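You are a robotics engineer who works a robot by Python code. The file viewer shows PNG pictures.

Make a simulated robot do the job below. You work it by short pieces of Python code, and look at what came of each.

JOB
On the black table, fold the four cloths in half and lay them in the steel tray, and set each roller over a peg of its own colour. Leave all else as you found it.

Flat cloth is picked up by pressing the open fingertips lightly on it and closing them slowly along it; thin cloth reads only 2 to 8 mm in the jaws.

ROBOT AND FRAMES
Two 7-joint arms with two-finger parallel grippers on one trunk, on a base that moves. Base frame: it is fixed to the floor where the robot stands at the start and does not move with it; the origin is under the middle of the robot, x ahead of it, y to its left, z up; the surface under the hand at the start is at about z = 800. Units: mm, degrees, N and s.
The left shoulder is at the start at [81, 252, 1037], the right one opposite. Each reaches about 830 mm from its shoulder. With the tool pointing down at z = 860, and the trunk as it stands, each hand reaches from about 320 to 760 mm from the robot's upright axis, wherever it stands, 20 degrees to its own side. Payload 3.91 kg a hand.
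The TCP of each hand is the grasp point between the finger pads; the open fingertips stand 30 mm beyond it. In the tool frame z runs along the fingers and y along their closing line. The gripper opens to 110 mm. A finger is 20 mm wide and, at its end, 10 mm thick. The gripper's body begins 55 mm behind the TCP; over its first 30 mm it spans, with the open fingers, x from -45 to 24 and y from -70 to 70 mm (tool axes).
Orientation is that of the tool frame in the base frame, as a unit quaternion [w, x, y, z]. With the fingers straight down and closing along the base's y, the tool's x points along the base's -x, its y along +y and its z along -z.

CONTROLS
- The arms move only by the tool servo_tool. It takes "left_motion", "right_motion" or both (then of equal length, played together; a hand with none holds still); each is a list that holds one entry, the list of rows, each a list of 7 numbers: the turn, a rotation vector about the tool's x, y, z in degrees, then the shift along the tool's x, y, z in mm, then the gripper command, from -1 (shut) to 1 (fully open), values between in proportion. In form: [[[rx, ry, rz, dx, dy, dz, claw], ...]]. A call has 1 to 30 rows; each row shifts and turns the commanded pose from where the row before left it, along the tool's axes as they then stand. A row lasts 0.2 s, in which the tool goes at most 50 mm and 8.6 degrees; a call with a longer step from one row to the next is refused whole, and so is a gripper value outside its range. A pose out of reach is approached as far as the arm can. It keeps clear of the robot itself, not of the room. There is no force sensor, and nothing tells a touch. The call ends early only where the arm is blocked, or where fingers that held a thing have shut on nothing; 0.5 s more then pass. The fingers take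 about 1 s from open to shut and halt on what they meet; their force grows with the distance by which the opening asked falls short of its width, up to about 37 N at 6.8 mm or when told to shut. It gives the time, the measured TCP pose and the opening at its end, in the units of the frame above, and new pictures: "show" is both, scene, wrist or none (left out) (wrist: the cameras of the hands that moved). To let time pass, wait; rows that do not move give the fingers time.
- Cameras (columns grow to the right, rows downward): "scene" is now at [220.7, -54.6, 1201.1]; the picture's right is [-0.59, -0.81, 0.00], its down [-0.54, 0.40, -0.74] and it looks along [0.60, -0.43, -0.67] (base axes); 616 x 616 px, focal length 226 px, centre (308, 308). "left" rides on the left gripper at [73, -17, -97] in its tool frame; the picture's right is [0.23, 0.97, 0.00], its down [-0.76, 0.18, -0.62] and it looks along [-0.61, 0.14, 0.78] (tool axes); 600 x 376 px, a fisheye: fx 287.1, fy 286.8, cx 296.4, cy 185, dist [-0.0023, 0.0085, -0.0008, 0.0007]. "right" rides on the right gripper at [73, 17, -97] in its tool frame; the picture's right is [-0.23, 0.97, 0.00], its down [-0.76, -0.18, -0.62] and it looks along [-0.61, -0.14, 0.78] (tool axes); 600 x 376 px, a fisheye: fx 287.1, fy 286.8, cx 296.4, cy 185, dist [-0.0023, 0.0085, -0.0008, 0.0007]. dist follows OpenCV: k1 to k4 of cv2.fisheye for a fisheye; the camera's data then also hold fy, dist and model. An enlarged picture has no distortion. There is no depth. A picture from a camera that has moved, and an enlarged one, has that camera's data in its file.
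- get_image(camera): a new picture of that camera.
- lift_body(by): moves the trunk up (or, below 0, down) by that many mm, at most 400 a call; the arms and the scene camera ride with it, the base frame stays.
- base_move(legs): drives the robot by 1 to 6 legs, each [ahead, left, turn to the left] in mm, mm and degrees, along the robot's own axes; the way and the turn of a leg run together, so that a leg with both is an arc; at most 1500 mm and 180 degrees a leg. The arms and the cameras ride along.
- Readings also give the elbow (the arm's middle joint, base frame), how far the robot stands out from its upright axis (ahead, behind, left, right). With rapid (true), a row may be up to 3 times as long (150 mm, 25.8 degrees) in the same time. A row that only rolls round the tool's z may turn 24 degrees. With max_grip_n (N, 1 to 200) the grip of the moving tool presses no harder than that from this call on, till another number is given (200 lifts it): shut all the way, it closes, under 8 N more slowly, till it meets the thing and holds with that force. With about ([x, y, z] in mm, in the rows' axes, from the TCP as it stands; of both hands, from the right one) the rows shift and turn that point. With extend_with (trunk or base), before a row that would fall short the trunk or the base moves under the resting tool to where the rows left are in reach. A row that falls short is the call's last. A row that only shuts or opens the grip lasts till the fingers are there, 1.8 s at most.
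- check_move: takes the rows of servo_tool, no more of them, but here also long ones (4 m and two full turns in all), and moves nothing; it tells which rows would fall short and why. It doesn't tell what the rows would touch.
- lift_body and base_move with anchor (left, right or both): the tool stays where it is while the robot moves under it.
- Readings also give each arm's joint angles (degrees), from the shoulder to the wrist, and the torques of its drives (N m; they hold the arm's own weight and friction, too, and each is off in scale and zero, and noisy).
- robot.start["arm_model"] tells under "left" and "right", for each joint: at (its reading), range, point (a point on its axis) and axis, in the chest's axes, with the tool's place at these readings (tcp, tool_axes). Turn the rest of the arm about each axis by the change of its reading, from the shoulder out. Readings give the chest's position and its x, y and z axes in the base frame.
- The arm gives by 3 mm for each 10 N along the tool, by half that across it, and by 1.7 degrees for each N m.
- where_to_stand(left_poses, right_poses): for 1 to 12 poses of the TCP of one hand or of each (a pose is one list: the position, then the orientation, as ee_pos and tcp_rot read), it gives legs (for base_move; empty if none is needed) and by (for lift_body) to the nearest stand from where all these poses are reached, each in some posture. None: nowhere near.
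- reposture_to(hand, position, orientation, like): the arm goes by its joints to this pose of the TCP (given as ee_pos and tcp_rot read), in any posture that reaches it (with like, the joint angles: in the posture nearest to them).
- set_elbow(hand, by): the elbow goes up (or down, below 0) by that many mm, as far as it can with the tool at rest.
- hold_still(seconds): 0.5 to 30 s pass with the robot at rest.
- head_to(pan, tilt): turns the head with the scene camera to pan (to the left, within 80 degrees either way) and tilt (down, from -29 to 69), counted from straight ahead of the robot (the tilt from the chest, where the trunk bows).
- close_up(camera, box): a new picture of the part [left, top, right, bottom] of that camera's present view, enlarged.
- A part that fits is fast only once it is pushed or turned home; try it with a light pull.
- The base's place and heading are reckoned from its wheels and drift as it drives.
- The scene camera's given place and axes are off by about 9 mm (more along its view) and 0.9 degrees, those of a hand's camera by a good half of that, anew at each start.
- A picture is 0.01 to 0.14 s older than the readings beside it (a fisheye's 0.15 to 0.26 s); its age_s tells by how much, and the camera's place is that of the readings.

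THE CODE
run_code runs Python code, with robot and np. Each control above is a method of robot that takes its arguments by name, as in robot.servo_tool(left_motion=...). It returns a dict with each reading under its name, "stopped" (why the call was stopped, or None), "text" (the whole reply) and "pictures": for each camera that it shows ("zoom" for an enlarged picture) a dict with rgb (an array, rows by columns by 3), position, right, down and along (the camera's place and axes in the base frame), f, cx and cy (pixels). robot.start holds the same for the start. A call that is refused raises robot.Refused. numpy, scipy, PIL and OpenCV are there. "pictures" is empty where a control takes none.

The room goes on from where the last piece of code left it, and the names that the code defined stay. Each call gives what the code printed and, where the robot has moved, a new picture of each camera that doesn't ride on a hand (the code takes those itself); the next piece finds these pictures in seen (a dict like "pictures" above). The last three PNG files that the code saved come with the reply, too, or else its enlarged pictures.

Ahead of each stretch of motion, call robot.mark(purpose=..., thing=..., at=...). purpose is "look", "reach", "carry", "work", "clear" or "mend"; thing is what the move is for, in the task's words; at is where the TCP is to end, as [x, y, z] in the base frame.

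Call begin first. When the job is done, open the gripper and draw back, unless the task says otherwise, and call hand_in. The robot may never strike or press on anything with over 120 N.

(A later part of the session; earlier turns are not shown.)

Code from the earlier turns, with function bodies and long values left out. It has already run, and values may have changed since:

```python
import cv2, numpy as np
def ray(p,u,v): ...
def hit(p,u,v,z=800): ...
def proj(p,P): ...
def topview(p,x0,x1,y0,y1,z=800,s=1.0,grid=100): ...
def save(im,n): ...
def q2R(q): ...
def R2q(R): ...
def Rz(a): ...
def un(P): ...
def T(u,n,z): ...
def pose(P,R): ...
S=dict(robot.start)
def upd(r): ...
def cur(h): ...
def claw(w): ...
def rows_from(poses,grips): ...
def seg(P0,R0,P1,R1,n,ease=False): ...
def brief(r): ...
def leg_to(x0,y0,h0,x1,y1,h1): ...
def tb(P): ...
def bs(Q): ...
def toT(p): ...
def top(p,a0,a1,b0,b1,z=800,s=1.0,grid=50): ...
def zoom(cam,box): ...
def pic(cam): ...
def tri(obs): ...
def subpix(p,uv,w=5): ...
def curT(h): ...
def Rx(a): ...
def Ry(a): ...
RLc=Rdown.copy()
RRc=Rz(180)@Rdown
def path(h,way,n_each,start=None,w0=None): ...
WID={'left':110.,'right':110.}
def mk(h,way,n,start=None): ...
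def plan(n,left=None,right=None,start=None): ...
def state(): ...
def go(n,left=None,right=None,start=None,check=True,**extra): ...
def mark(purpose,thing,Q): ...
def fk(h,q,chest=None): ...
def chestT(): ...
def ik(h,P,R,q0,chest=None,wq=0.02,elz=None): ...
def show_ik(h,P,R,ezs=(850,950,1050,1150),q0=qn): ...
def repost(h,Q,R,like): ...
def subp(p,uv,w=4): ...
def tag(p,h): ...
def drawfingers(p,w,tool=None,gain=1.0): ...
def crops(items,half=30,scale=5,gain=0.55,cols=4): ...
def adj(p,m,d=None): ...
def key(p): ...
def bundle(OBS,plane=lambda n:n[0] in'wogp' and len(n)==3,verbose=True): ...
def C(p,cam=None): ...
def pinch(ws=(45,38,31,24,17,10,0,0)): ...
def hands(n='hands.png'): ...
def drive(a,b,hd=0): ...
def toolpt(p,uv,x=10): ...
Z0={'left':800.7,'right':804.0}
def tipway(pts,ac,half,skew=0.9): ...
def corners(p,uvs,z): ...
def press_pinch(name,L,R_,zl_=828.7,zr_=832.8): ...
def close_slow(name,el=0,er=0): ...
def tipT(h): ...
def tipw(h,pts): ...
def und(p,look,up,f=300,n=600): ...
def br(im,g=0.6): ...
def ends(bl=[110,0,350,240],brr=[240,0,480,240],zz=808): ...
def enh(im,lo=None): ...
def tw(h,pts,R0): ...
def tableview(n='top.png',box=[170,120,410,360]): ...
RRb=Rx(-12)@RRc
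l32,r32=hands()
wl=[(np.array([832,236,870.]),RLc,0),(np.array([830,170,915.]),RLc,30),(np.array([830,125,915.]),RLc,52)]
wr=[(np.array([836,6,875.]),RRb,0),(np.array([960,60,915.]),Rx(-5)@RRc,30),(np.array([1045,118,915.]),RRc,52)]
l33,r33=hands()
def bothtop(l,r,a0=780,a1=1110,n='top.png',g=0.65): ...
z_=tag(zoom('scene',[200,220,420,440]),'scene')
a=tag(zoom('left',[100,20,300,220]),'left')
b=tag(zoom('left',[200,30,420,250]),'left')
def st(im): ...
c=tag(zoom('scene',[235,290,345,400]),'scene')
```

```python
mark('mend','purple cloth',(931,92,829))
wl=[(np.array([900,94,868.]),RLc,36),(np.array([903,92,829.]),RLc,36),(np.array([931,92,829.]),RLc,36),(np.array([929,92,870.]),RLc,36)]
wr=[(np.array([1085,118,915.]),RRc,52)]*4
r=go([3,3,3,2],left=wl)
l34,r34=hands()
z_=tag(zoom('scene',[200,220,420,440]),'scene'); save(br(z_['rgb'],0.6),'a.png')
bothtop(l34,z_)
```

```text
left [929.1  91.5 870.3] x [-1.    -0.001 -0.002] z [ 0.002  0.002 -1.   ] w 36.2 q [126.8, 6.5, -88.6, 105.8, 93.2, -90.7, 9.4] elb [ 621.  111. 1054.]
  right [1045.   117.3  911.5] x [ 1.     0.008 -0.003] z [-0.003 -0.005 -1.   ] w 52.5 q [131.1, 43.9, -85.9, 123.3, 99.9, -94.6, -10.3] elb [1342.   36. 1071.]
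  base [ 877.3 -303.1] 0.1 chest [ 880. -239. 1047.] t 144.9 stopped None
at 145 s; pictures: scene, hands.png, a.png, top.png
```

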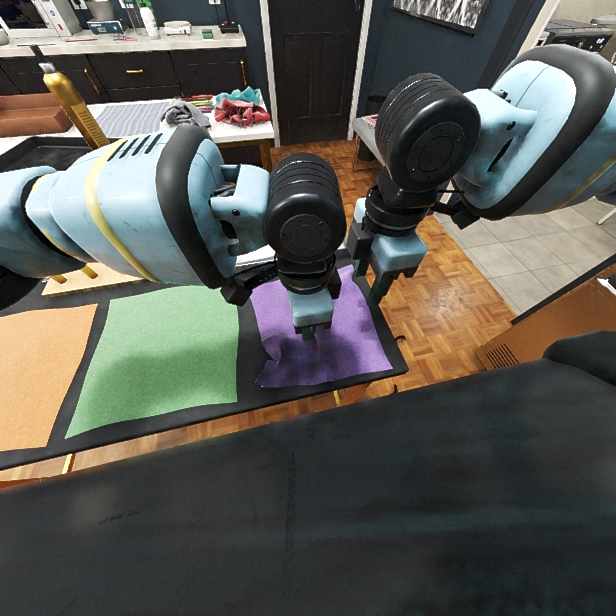

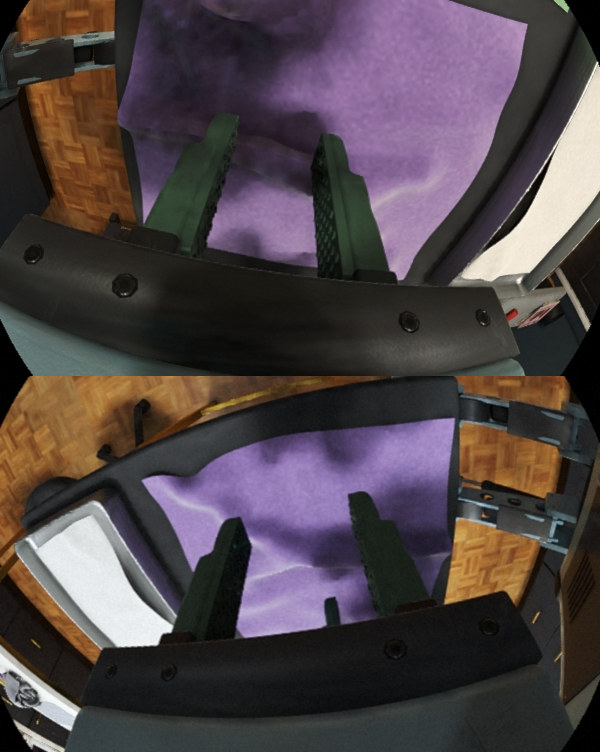

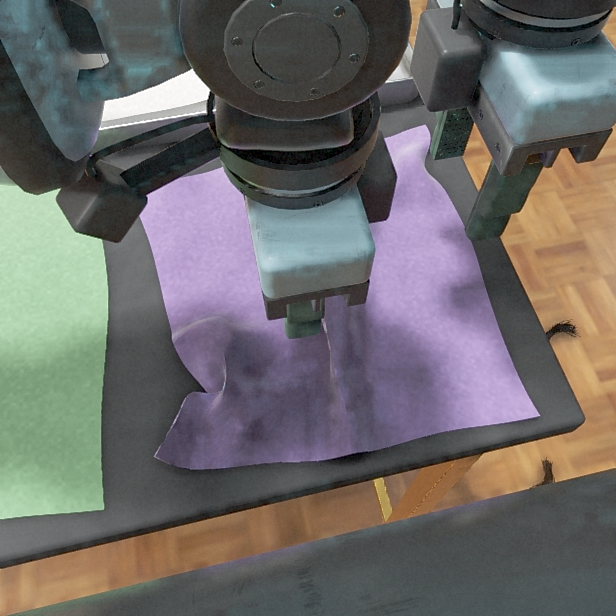

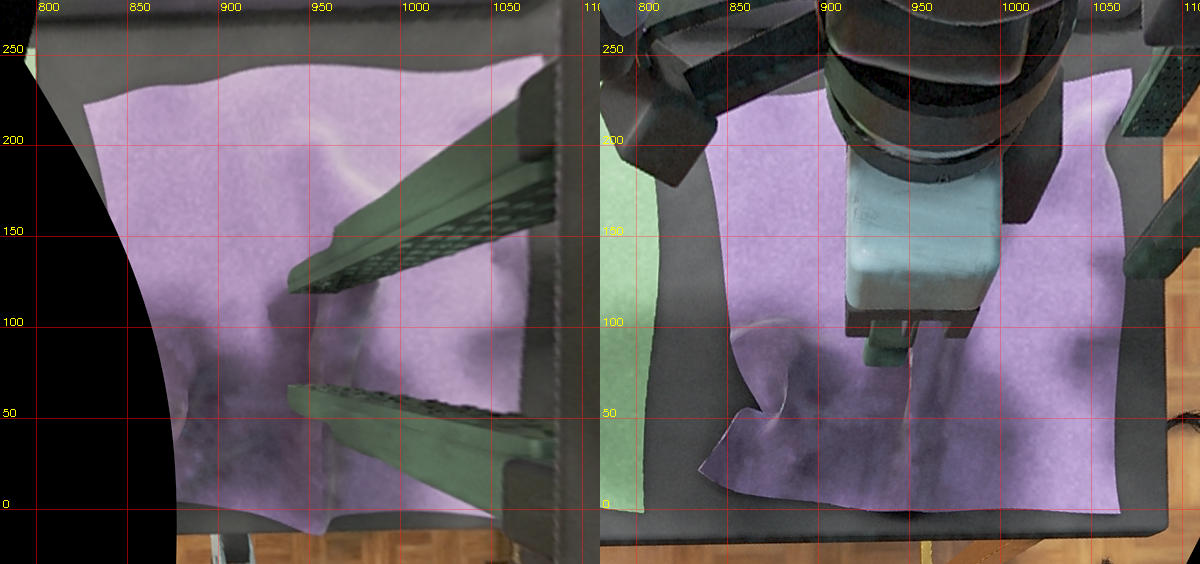

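```python
mark('mend','purple cloth',(833,55,829))
wl=[(np.array([866,64,862.]),RLc,60),(np.array([862,62,828.5]),RLc,60),(np.array([833,55,828.5]),RLc,96),(np.array([833,55,828.5]),RLc,96),(np.array([833,70,880.]),RLc,96)]
r=go([3,3,5,1,3],left=wl)
l35,r35=hands()
z_=tag(zoom('scene',[200,220,420,440]),'scene'); save(br(z_['rgb'],0.6),'a.png')
bothtop(l35,r35)
```

```text
left [833.6  70.6 879.7] x [-1.     0.001  0.002] z [-0.002 -0.002 -1.   ] w 95.7 q [128.7, 23.0, -88.3, 122.7, 96.0, -90.7, 9.8] elb [ 526.   94. 1064.]
  right [1045.   117.3  911.6] x [ 1.     0.008 -0.003] z [-0.003 -0.005 -1.   ] w 52.5 q [131.1, 43.9, -85.9, 123.3, 99.9, -94.6, -10.3] elb [1342.   36. 1071.]
  base [ 877.3 -303.1] 0.1 chest [ 880. -239. 1047.] t 148.4 stopped None
at 148 s; pictures: scene, hands.png, a.png, top.png
```

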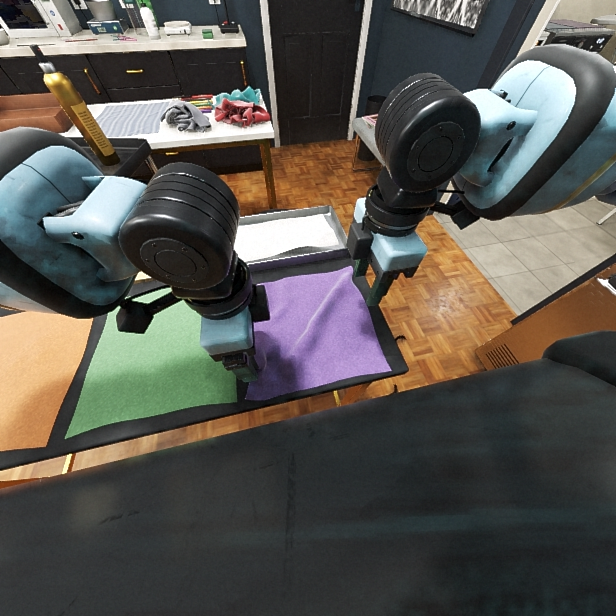

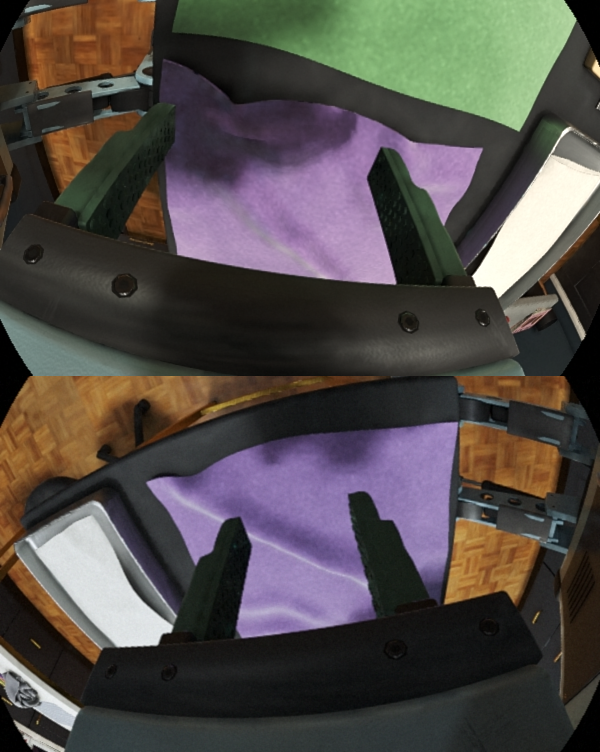

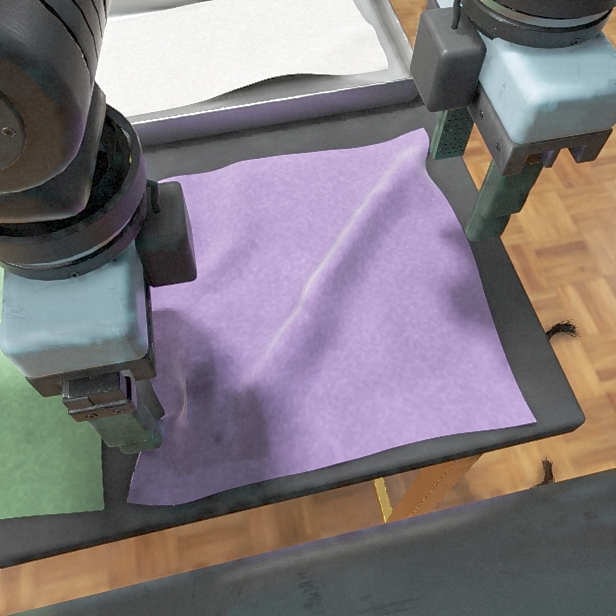

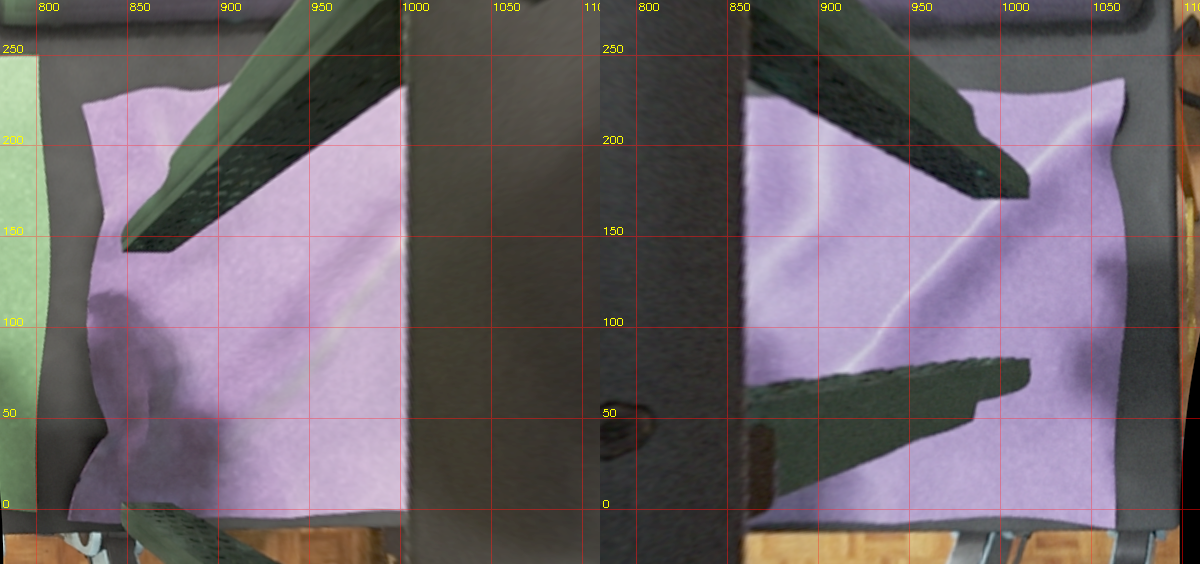

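```python
mark('mend','purple cloth',(838,238,829))
wl=[(np.array([845,190,872.]),RLc,10),(np.array([848,208,842.]),RLc,0),(np.array([848,208,828.5]),RLc,0),(np.array([838,240,828.5]),RLc,0),(np.array([838,236,868.]),RLc,0),(np.array([842,122,885.]),RLc,52)]
r=go([4,2,2,4,2,5],left=wl)
l36,r36=hands()
z_=tag(zoom('scene',[200,220,420,440]),'scene'); save(br(z_['rgb'],0.6),'a.png')
bothtop(l36,r36)
```

```text
left [841.5 121.9 884.9] x [-1.     0.002 -0.004] z [ 0.004  0.001 -1.   ] w 52.2 q [128.3, 21.6, -88.1, 112.4, 95.3, -91.5, 0.8] elb [ 533.   96. 1063.]
  right [1045.   117.6  911.4] x [ 1.     0.006 -0.003] z [-0.003 -0.005 -1.   ] w 52.5 q [131.0, 43.9, -86.0, 123.2, 99.7, -94.6, -10.4] elb [1342.   36. 1071.]
  base [ 877.3 -303.1] 0.1 chest [ 880. -239. 1047.] t 152.7 stopped None
at 153 s; pictures: scene, hands.png, a.png, top.png
```

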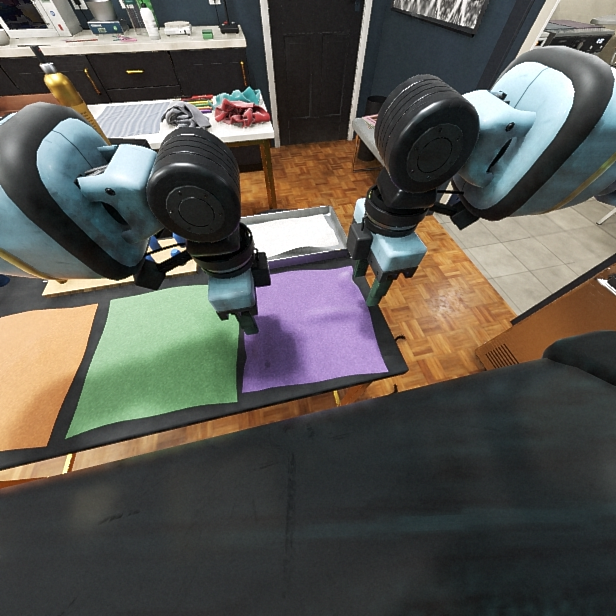

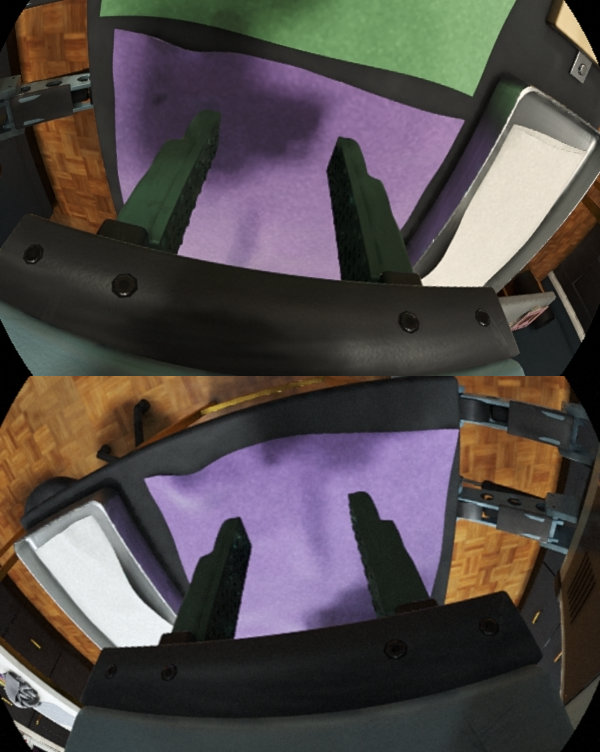

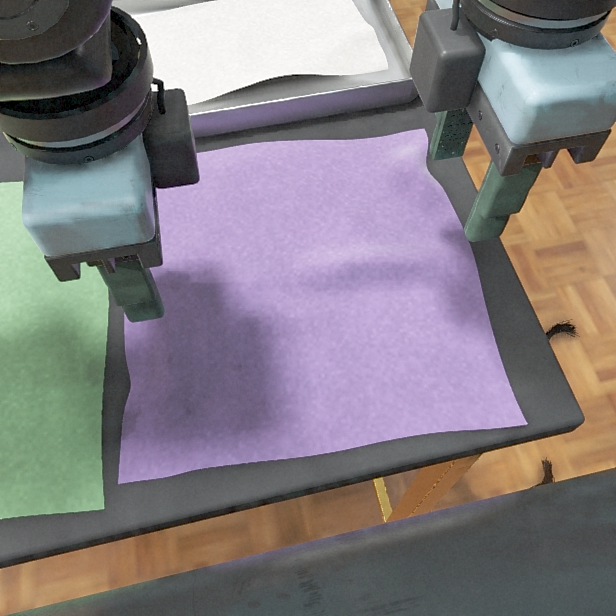

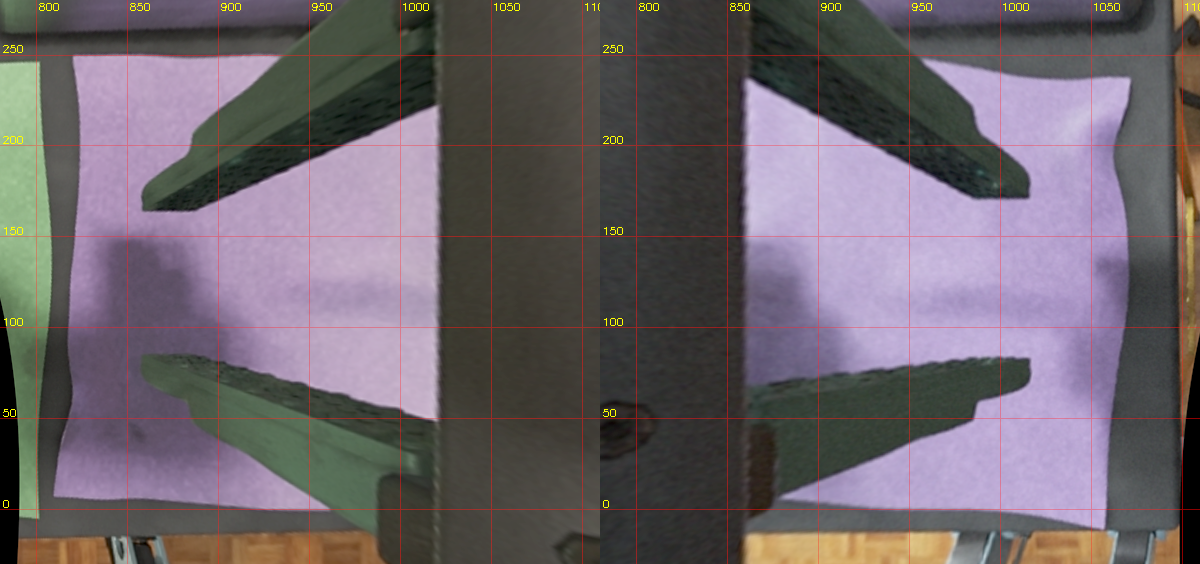

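```python
RLk=Rz(-3)@RLc; RRk=Rz(-3)@RRc
def press2(name,L,R_,RL_,RR_,zl_=827.5,zr_=831.5,n=(3,3)):
    mark('reach',name,(R_[0],R_[1],zr_))
    go(list(n),left=[((L[0],L[1],zl_+14),RL_,52),((L[0],L[1],zl_),RL_,52)],right=[((R_[0],R_[1],zr_+14),RR_,52),((R_[0],R_[1],zr_),RR_,52)])
    dl=curT('left')[0][2]-zl_; dr=curT('right')[0][2]-zr_; print('press',round(dl,1),round(dr,1)); return dl,dr
def shut_to(name,ws):
    mark('work',name,curT('right')[0])
    rows=[[0,0,0,0,0,0,claw(w)] for w in ws]
    r=upd(robot.servo_tool(left_motion=[rows],right_motion=[rows])); WID['left']=WID['right']=float(ws[-1]); state(); return r
def cmask(im,col):
    h=cv2.cvtColor(im,cv2.COLOR_RGB2HSV).astype(int)
    lo,hi={'purple':(125,160),'green':(38,75),'orange':(8,22)}[col]
    return ((h[...,0]>=lo)&(h[...,0]<=hi)&(h[...,1]>45)&(h[...,2]>(25 if col=='purple' else 60))).astype(np.uint8)
def halves(col):
    out={}
    for h,sg,zz in(('left',-1,801.5),('right',1,805.3)):
        p=tag(pic(h),h); P,R=p['tool']; s=0.5
        a0=P[0]+(-8 if sg<0 else -8)+sg*6; im=top(C(p),P[0]+sg*12-4,P[0]+sg*12+4,-20,270,z=zz,s=s,grid=0)
        m=cmask(im,col).mean(1)>0.5; bs_=270-s*np.nonzero(m)[0]
        out[h]=(round(P[1]-bs_.min(),1),round(bs_.max()-P[1],1))
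    print('near/far lengths',out); return out
dl,dr=press2('purple cloth',(844,125),(1044,115.5),RLk,RRk)
halves('purple')
if 2<dl<6.5 and 2<dr<6.5:
    shut_to('purple cloth',[40,28]); halves('purple')
l37,r37=hands(); bothtop(l37,r37)
```

```text
left [844.4 125.3 831.4] x [-0.999  0.048  0.   ] z [-0.     0.002 -1.   ] w 52.2 q [124.3, 21.0, -92.9, 111.6, 89.3, -87.3, -2.0] elb [ 537.   99. 1036.]
  right [1043.6  115.   835.3] x [ 0.999 -0.051  0.003] z [ 0.004  0.003 -1.   ] w 51.2 q [124.1, 44.0, -92.2, 125.1, 88.8, -88.4, -5.8] elb [1341.   39. 1035.]
  base [ 877.3 -303.1] 0.1 chest [ 880. -240. 1046.] t 154.4 stopped None
press 3.9 3.8
near/far lengths {'left': (np.float64(115.3), np.float64(144.7)), 'right': (np.float64(124.5), np.float64(125.5))}
  left [844.5 126.1 831.9] x [-0.999  0.051  0.004] z [-0.004  0.001 -1.   ] w 27.2 q [124.4, 20.8, -92.8, 111.5, 89.4, -87.6, -2.3] elb [ 538.  100. 1036.]
  right [1043.3  115.4  835.7] x [ 0.999 -0.054  0.006] z [ 0.006  0.001 -1.   ] w 26.6 q [124.2, 43.8, -92.1, 125.0, 89.0, -88.6, -5.7] elb [1341.   40. 1035.]
  base [ 877.3 -303.1] 0.1 chest [ 880. -239. 1046.] t 156.4 stopped stopped in row 2 (right hand): the held thing left the tool; the commanded pose is now the measured one
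near/far lengths {'left': (np.float64(105.6), np.float64(115.9)), 'right': (np.float64(113.9), np.float64(117.6))}
at 156 s; pictures: scene, hands.png, top.png
```

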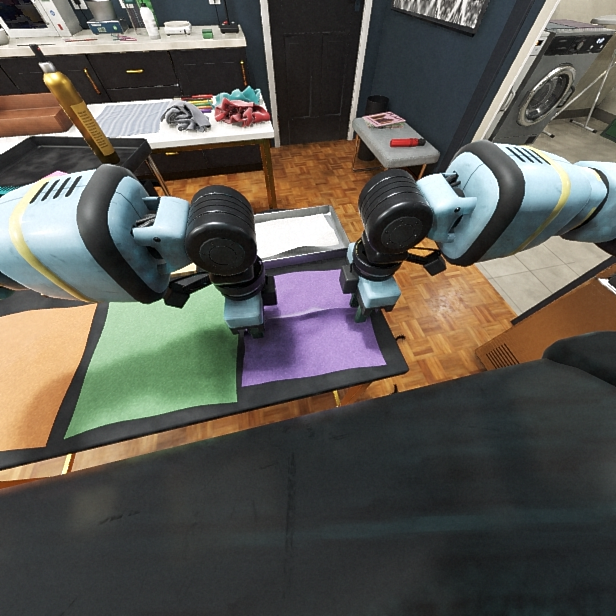

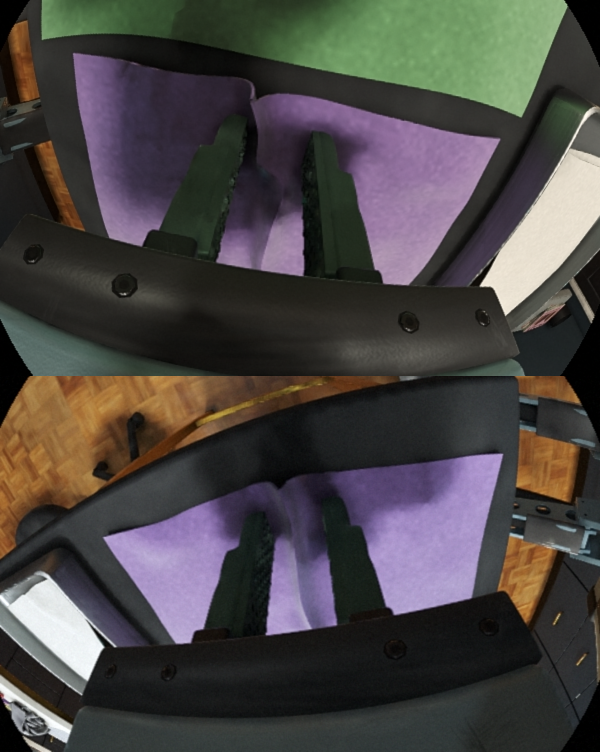

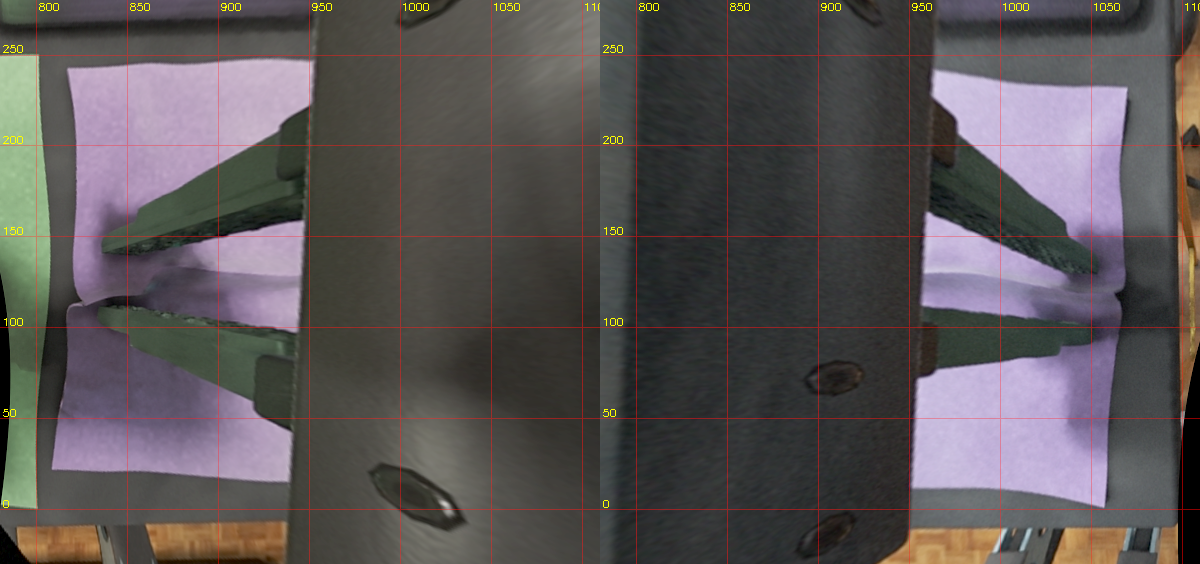

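```python
mark('work','purple cloth',curT('right')[0])
def closing(h,shift,ws,press):
    P,R=curT(h); rows=[[0,0,0,0,0,press,claw(WID[h])]]
    for w in ws: rows.append([0,0,0,*(R.T@np.array([0,shift/len(ws),0])),claw(w)])
    rows.append([0,0,0,0,0,0,-1]); return [np.array(rows).tolist()]
r=upd(robot.servo_tool(left_motion=closing('left',12,[23,18,13,0],3.8),right_motion=closing('right',5,[23,18,13,0],3.8))); WID['left']=WID['right']=0.; state()
halves('purple')
l38,r38=hands(); bothtop(l38,r38)
z_=tag(zoom('scene',[200,220,420,440]),'scene'); save(br(z_['rgb'],0.6),'a.png')
```

```text
left [845.  134.2 831.7] x [-0.998  0.056  0.001] z [-0.001 -0.004 -1.   ] w 3.8 q [124.0, 20.6, -92.6, 109.3, 89.7, -87.7, -4.5] elb [ 539.  100. 1034.]
  right [1042.8  117.6  835.4] x [ 0.998 -0.056  0.008] z [ 0.008  0.001 -1.   ] w 3.8 q [124.0, 43.4, -92.1, 124.2, 88.9, -88.8, -6.0] elb [1339.   40. 1034.]
  base [ 877.3 -303.1] 0.1 chest [ 880. -241. 1046.] t 157.7 stopped None
near/far lengths {'left': (np.float64(89.7), np.float64(106.3)), 'right': (np.float64(87.6), np.float64(107.9))}
at 158 s; pictures: scene, hands.png, top.png, a.png
```

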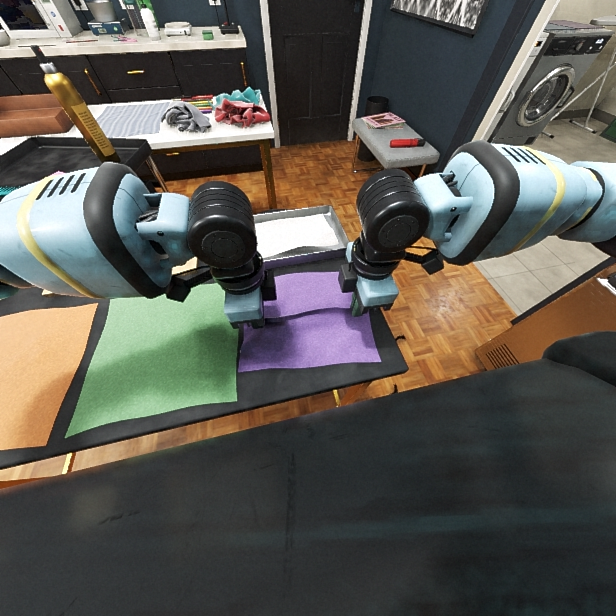

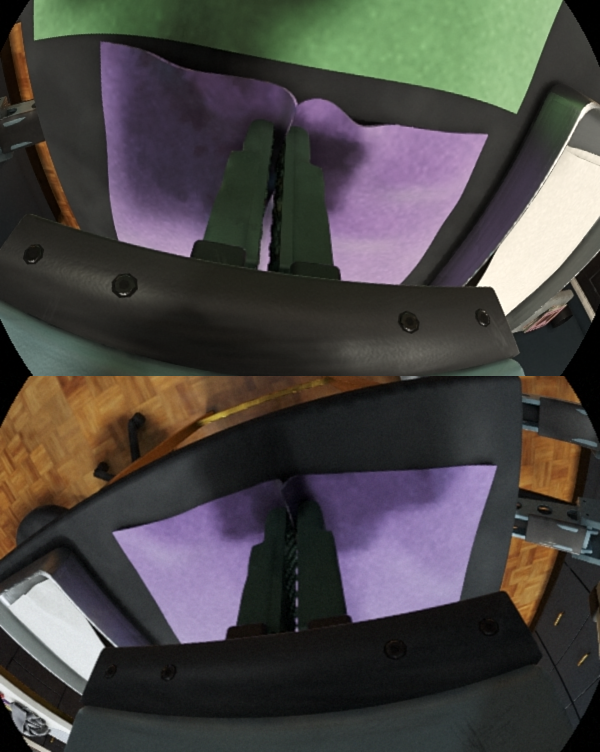

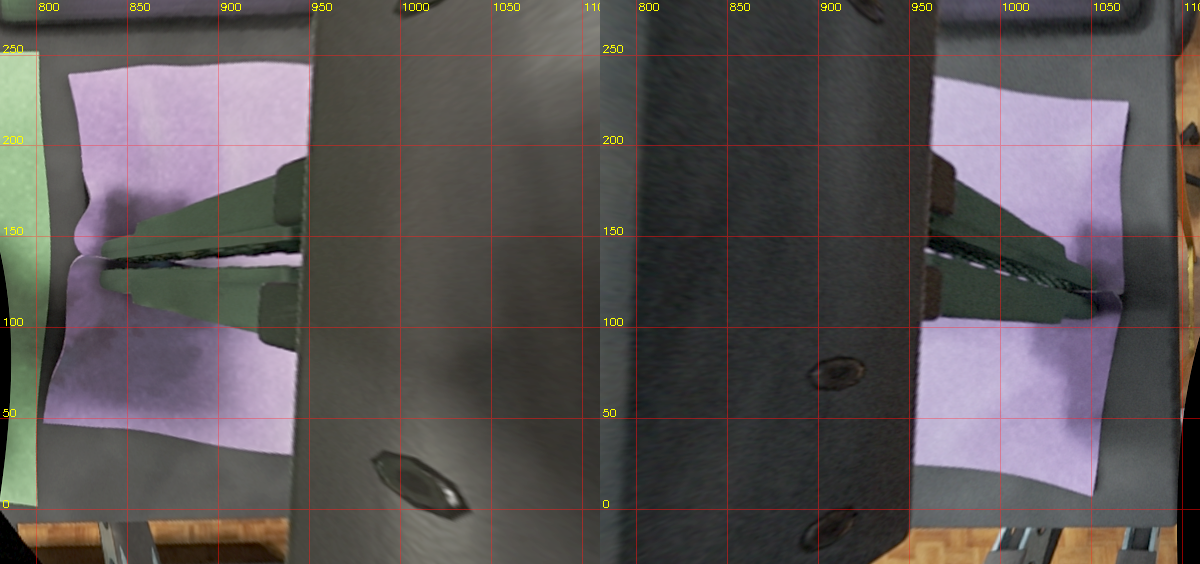

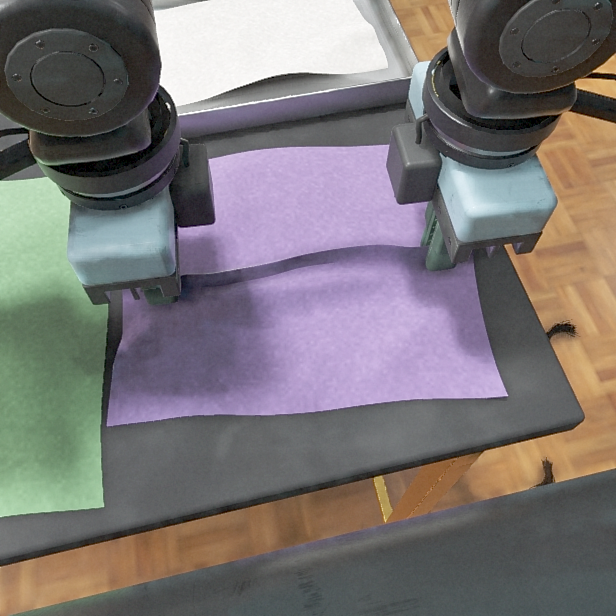

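```python
def both(pts,half,yaw=0.9,dbl=0,dhl=0):
    """pts: (a centre,b,h,tilt,width)"""
    out={}
    for h,s,R0 in(('left',-1,RLc),('right',1,RRc)):
        w=[]
        for a_,b_,h_,t_,w_ in pts:
            R=Rz(yaw)@Rx(t_)@R0
            tip=np.array([a_+s*half,b_+s*half*np.radians(0.9)+(dbl if s<0 else 0),Z0[h]+h_+(dhl if s<0 else 0)])
            w.append((tip-30*R[:,2],R,w_))
        out[h]=w
    return out
w=both([(944,130,55,0,0),(943,145,128,2,0),(941,215,152,9,0),(938,340,154,19,0),(936,452,148,27,0)],99.3,yaw=1.5)
w['left'][0]=(np.array([845,134,886.]),Rz(-2)@RLc,0); w['right'][0]=(np.array([1043,122,889.]),Rz(-2)@RRc,0)
mark('work','purple cloth',w['right'][1][0])
r=go([2,3],left=w['left'][:2],right=w['right'][:2])
l39,r39=hands('b.png')
mark('carry','purple cloth',w['right'][-1][0])
if S['left_width']>1.2 and S['right_width']>1.2 and not S['stopped']:
    r=go([3,4,5],left=w['left'][2:],right=w['right'][2:])
l40,r40=hands()
z_=tag(zoom('scene',[200,130,400,290]),'scene'); save(br(z_['rgb'],0.6),'a.png')
```

```text
left [843.5 145.2 954.8] x [-0.999 -0.032 -0.   ] z [-0.001  0.041 -0.999] w 2.6 q [135.7, 20.2, -84.3, 105.9, 101.2, -96.2, -1.5] elb [ 541.   93. 1104.]
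  right [1042.6  148.   957.9] x [1.    0.028 0.001] z [-0.     0.039 -0.999] w 2.6 q [135.5, 41.4, -83.4, 116.1, 102.2, -98.2, -15.6] elb [1330.   41. 1093.]
  base [ 877.3 -303.1] 0.1 chest [ 880. -239. 1046.] t 159.2 stopped None
  left [837.6 436.4 975.6] x [-1.    -0.022  0.004] z [-0.014  0.455 -0.89 ] w 2.2 q [134.0, -0.1, -88.1, 41.5, 76.7, -79.2, -46.3] elb [ 659.  105. 1095.]
  right [1035.6  440.5  978.2] x [ 1.     0.03  -0.001] z [-0.014  0.449 -0.893] w 2.6 q [133.1, 17.2, -85.9, 55.0, 77.6, -79.0, -53.3] elb [1202.  101. 1089.]
  base [ 877.3 -303.1] 0.1 chest [ 880. -239. 1046.] t 162.2 stopped None
at 163 s; pictures: scene, b.png, hands.png, a.png
```

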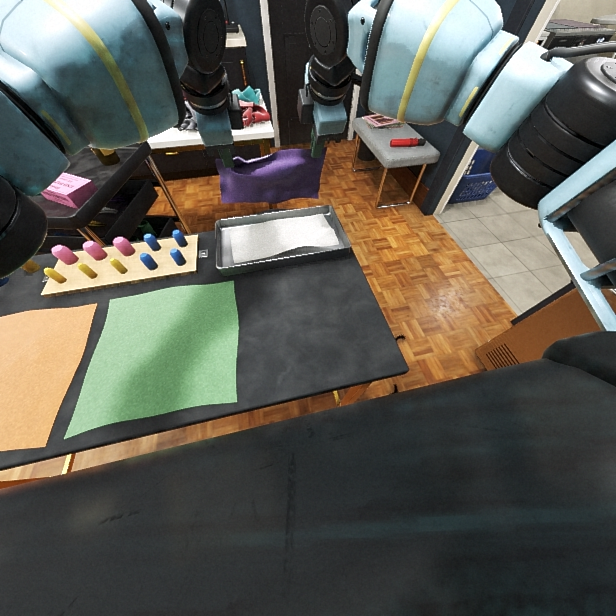

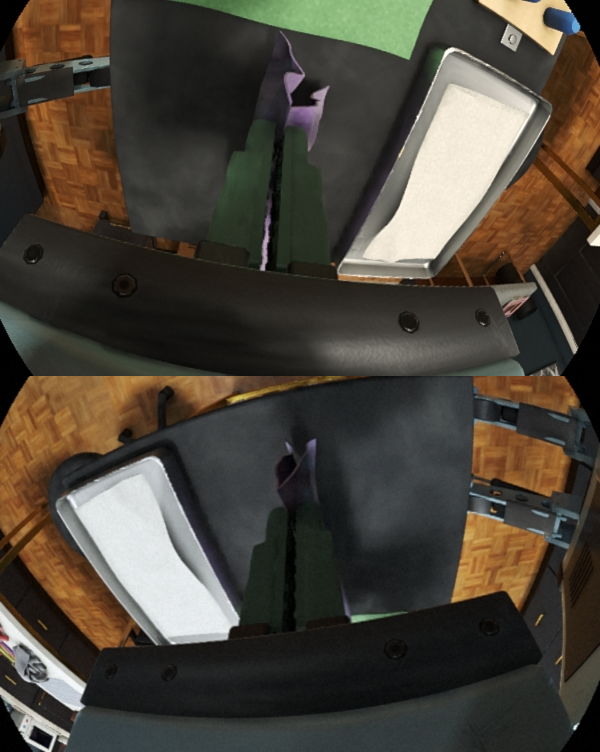

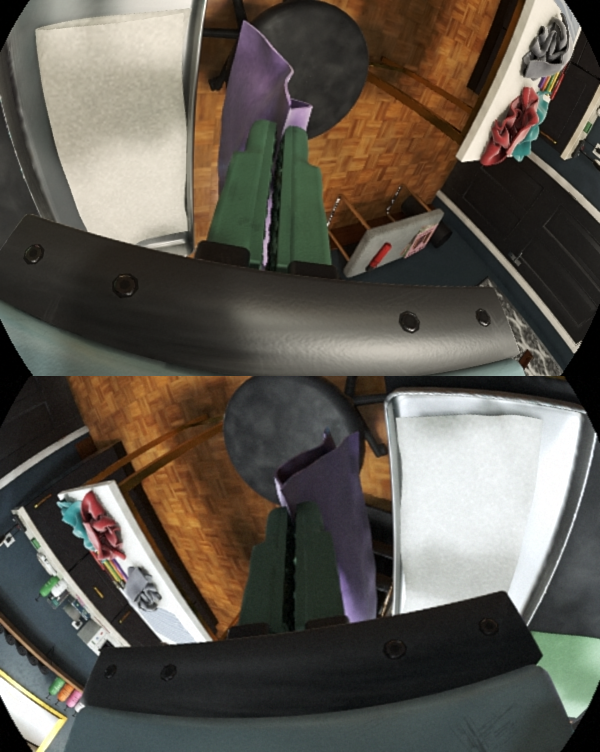

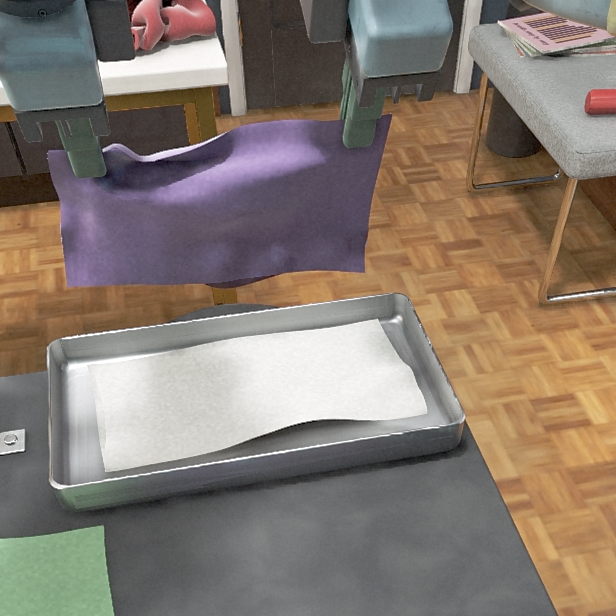

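```python
a=tag(zoom('left',[200,0,360,160]),'left'); b=tag(zoom('right',[240,20,400,180]),'right')
save(br(np.hstack([a['rgb'],b['rgb']]),0.6),'a.png')
save(br(cv2.resize(l39['rgb'][10:170,220:380],None,fx=4,fy=4,interpolation=cv2.INTER_CUBIC),0.6),'b.png')
save(np.vstack([top(C(l40),740,1100,220,470,z=832,s=0.7),top(C(r40),740,1100,220,470,z=832,s=0.7),top(C(z_),740,1100,220,470,z=832,s=0.7)]),'top.png')
print(tri([(C(z_),(67,287)),(C(l40),(246,20))]),tri([(C(z_),(364,272)),(C(r40),(358,55))]),tipT('left'),tipT('right'))
```

```text
(array([796.98262214, 459.43265061, 852.919965  ]), [0.9, 0.9]) (array([1044.19109918,  454.613808  ,  837.65861708]), [2.9, 2.9]) [837.238859   450.063814   948.88548539] [1035.18720006  453.95203411  951.40011031]
at 164 s; pictures: a.png, b.png, top.png
```

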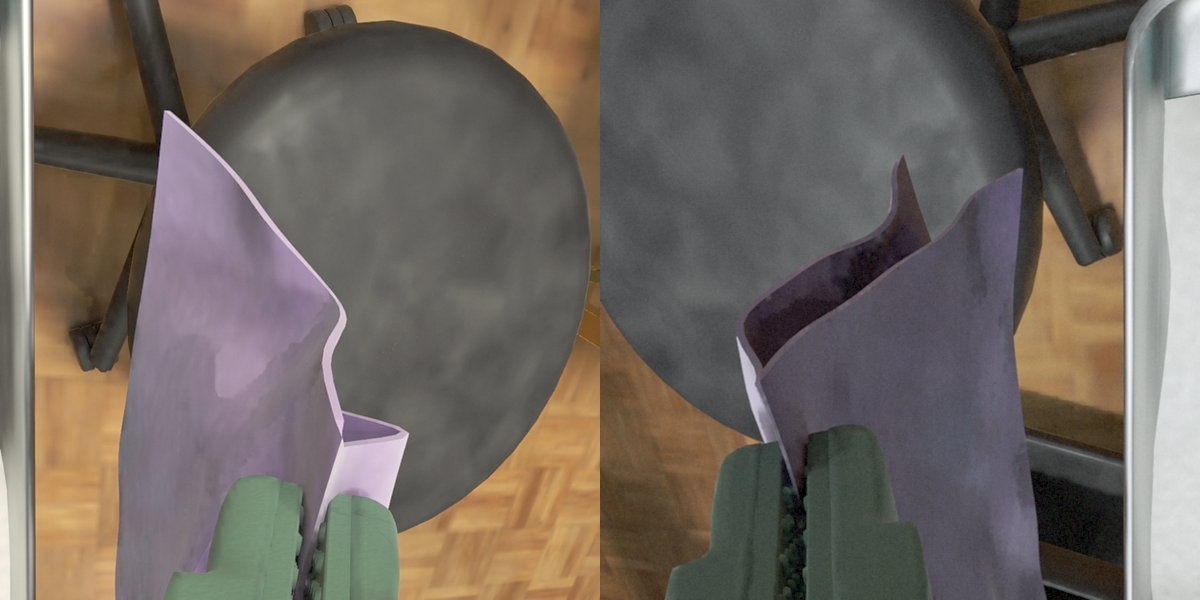

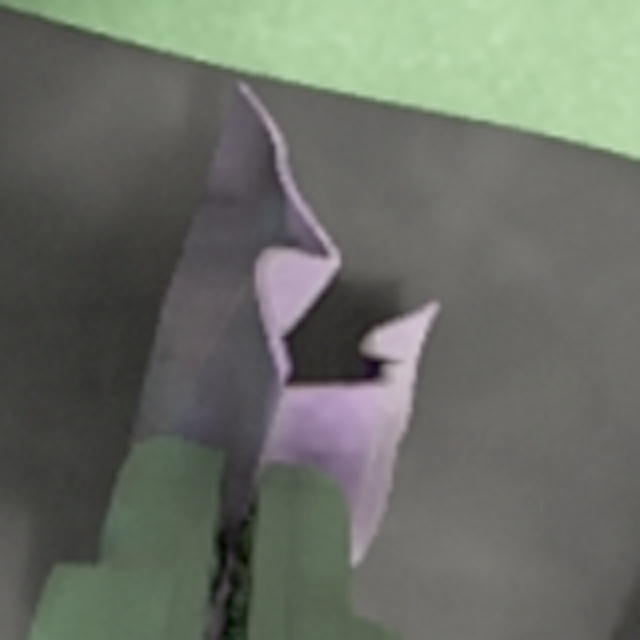

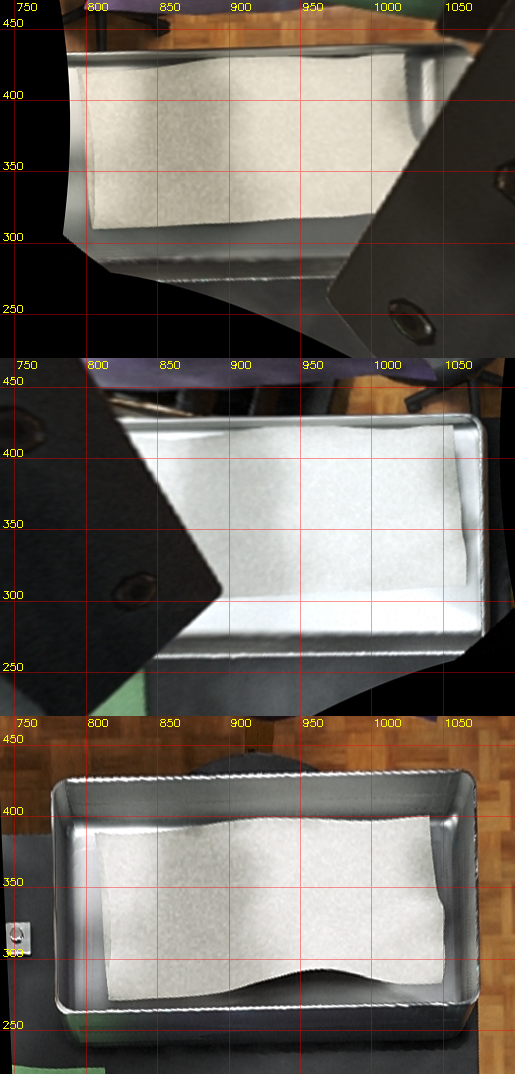

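```python
tp=l39['tool'][0]+30*l39['tool'][1][:,2]
for nm,uv in[('near',(281,31)),('far',(329,85.5)),('kink',(311,96)),('kink2',(315,105))]:
    print(nm,[(hit(C(l39),*uv,tp[2]-d)-tp).round() for d in(20,60,95,110)])
tp=r39['tool'][0]+30*r39['tool'][1][:,2]
for nm,uv in[('near',(316,62)),('far',(287,65))]:
    print(nm,[(hit(C(r39),*uv,tp[2]-d)-tp).round() for d in(108,)])
c=tag(zoom('scene',[205,135,285,215]),'scene'); save(br(c['rgb'],0.5),'a.png')
```

```text
near [array([-46.,  -9., -20.]), array([-41.,  -8., -60.]), array([-36.,  -7., -95.]), array([ -34.,   -7., -110.])]
far [array([-26.,  20., -20.]), array([-15.,  30., -60.]), array([ -5.,  38., -95.]), array([  -0.,   42., -110.])]
kink [array([-18.,  13., -20.]), array([ -5.,  21., -60.]), array([  7.,  28., -95.]), array([  13.,   31., -110.])]
kink2 [array([-14.,  17., -20.]), array([  1.,  25., -60.]), array([ 14.,  33., -95.]), array([  20.,   36., -110.])]
near [array([  12.,  -14., -108.])]
far [array([  14.,   10., -108.])]
at 164 s; pictures: a.png
```

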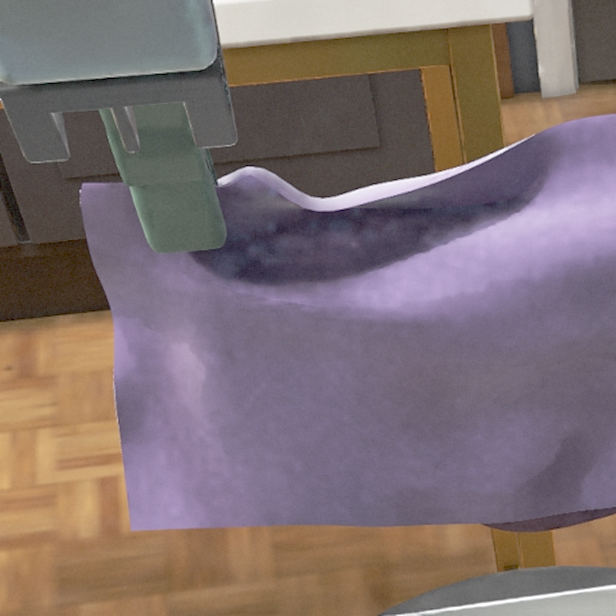

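```python
w=both([(939,448,120,27,0),(939,418,110,26,0),(939,385,97,25,0),(939,357,79,25,0),(939,338,60,25,0),(939,323,40,25,0),(939,313,27,25,0),(939,308,20,25,0)],101.3,yaw=1.0,dbl=9,dhl=-3)
mark('carry','purple cloth',w['right'][-1][0])
r=go([2,2,2,2,2,1,1,1],**w)
l41,r41=hands()
ends([250,0,490,240],[110,0,350,240],zz=810)
z_=tag(zoom('scene',[200,160,400,320]),'scene'); save(br(z_['rgb'],0.7),'b.png')
```

```text
left [838.1 302.8 844.8] x [-1.    -0.021 -0.007] z [-0.002  0.421 -0.907] w 2.2 q [126.2, 17.8, -96.1, 90.8, 67.9, -78.1, -12.2] elb [ 555.  103. 1045.]
  right [1039.8  296.8  850.5] x [ 1.     0.013 -0.004] z [-0.009  0.425 -0.905] w 2.6 q [124.6, 37.0, -93.1, 102.6, 66.8, -77.0, -21.8] elb [1308.   62. 1037.]
  base [ 877.3 -303.1] 0.1 chest [ 880. -239. 1046.] t 167.4 stopped None
at 168 s; pictures: scene, a.png, top.png, b.png
```

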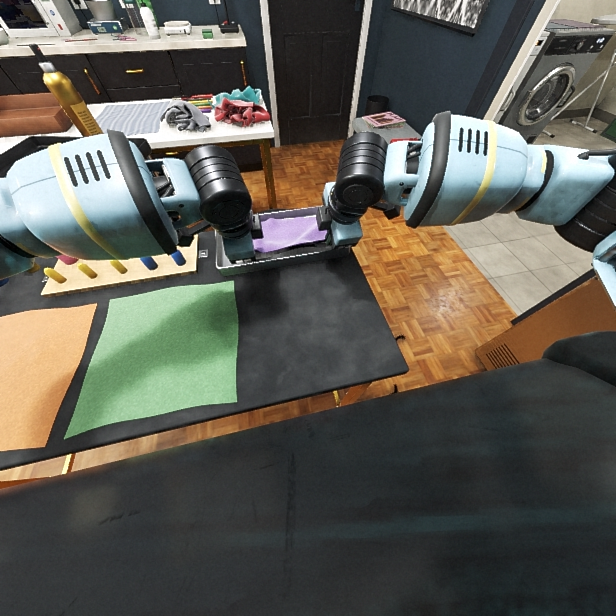

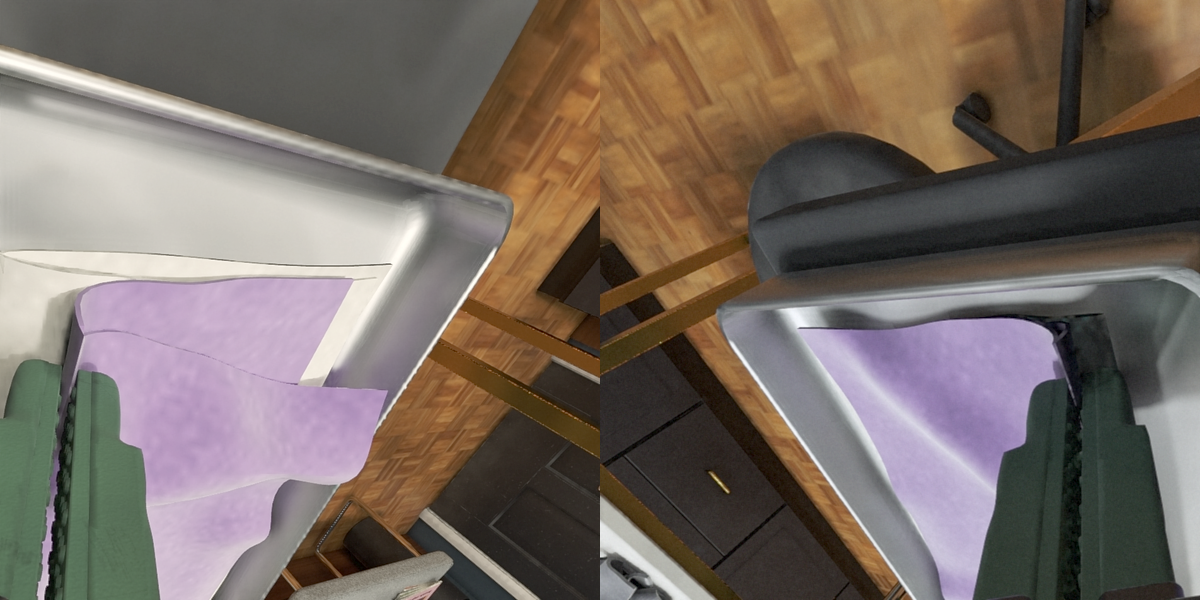

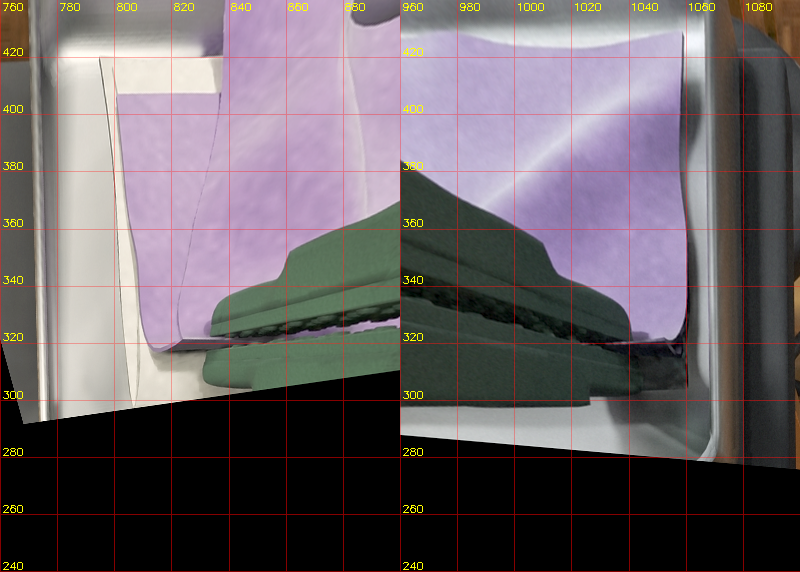

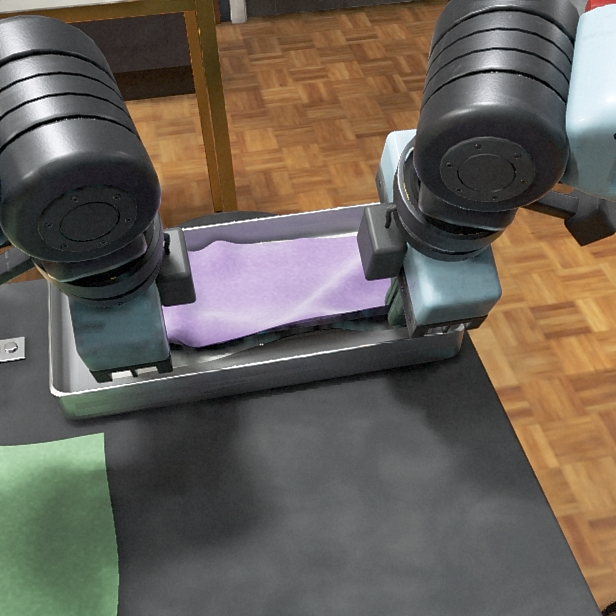

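```python
wl=tw('left',[(836,303,19,18,0)],Rz(0)@RLc); wr=tw('right',[(1040,303,20,18,0)],RRc)
mark('carry','purple cloth',wr[-1][0])
r=go([3],left=wl,right=wr)
l42,r42=hands()
ends([250,0,490,240],[110,0,350,240],zz=810)
z_=tag(zoom('scene',[200,160,400,320]),'scene'); save(br(z_['rgb'],0.7),'b.png')
```

```text
left [836.6 294.2 848.8] x [-1.     0.     0.006] z [-0.006  0.311 -0.95 ] w 2.2 q [127.1, 17.1, -95.3, 87.8, 75.9, -80.3, -17.5] elb [ 559.  104. 1050.]
  right [1039.2  293.1  853.2] x [1.    0.004 0.002] z [ 0.001  0.313 -0.95 ] w 2.6 q [125.1, 35.1, -91.9, 98.0, 74.5, -80.6, -25.8] elb [1299.   67. 1040.]
  base [ 877.3 -303.1] 0.1 chest [ 881. -239. 1045.] t 168.6 stopped None
at 169 s; pictures: scene, a.png, top.png, b.png
```

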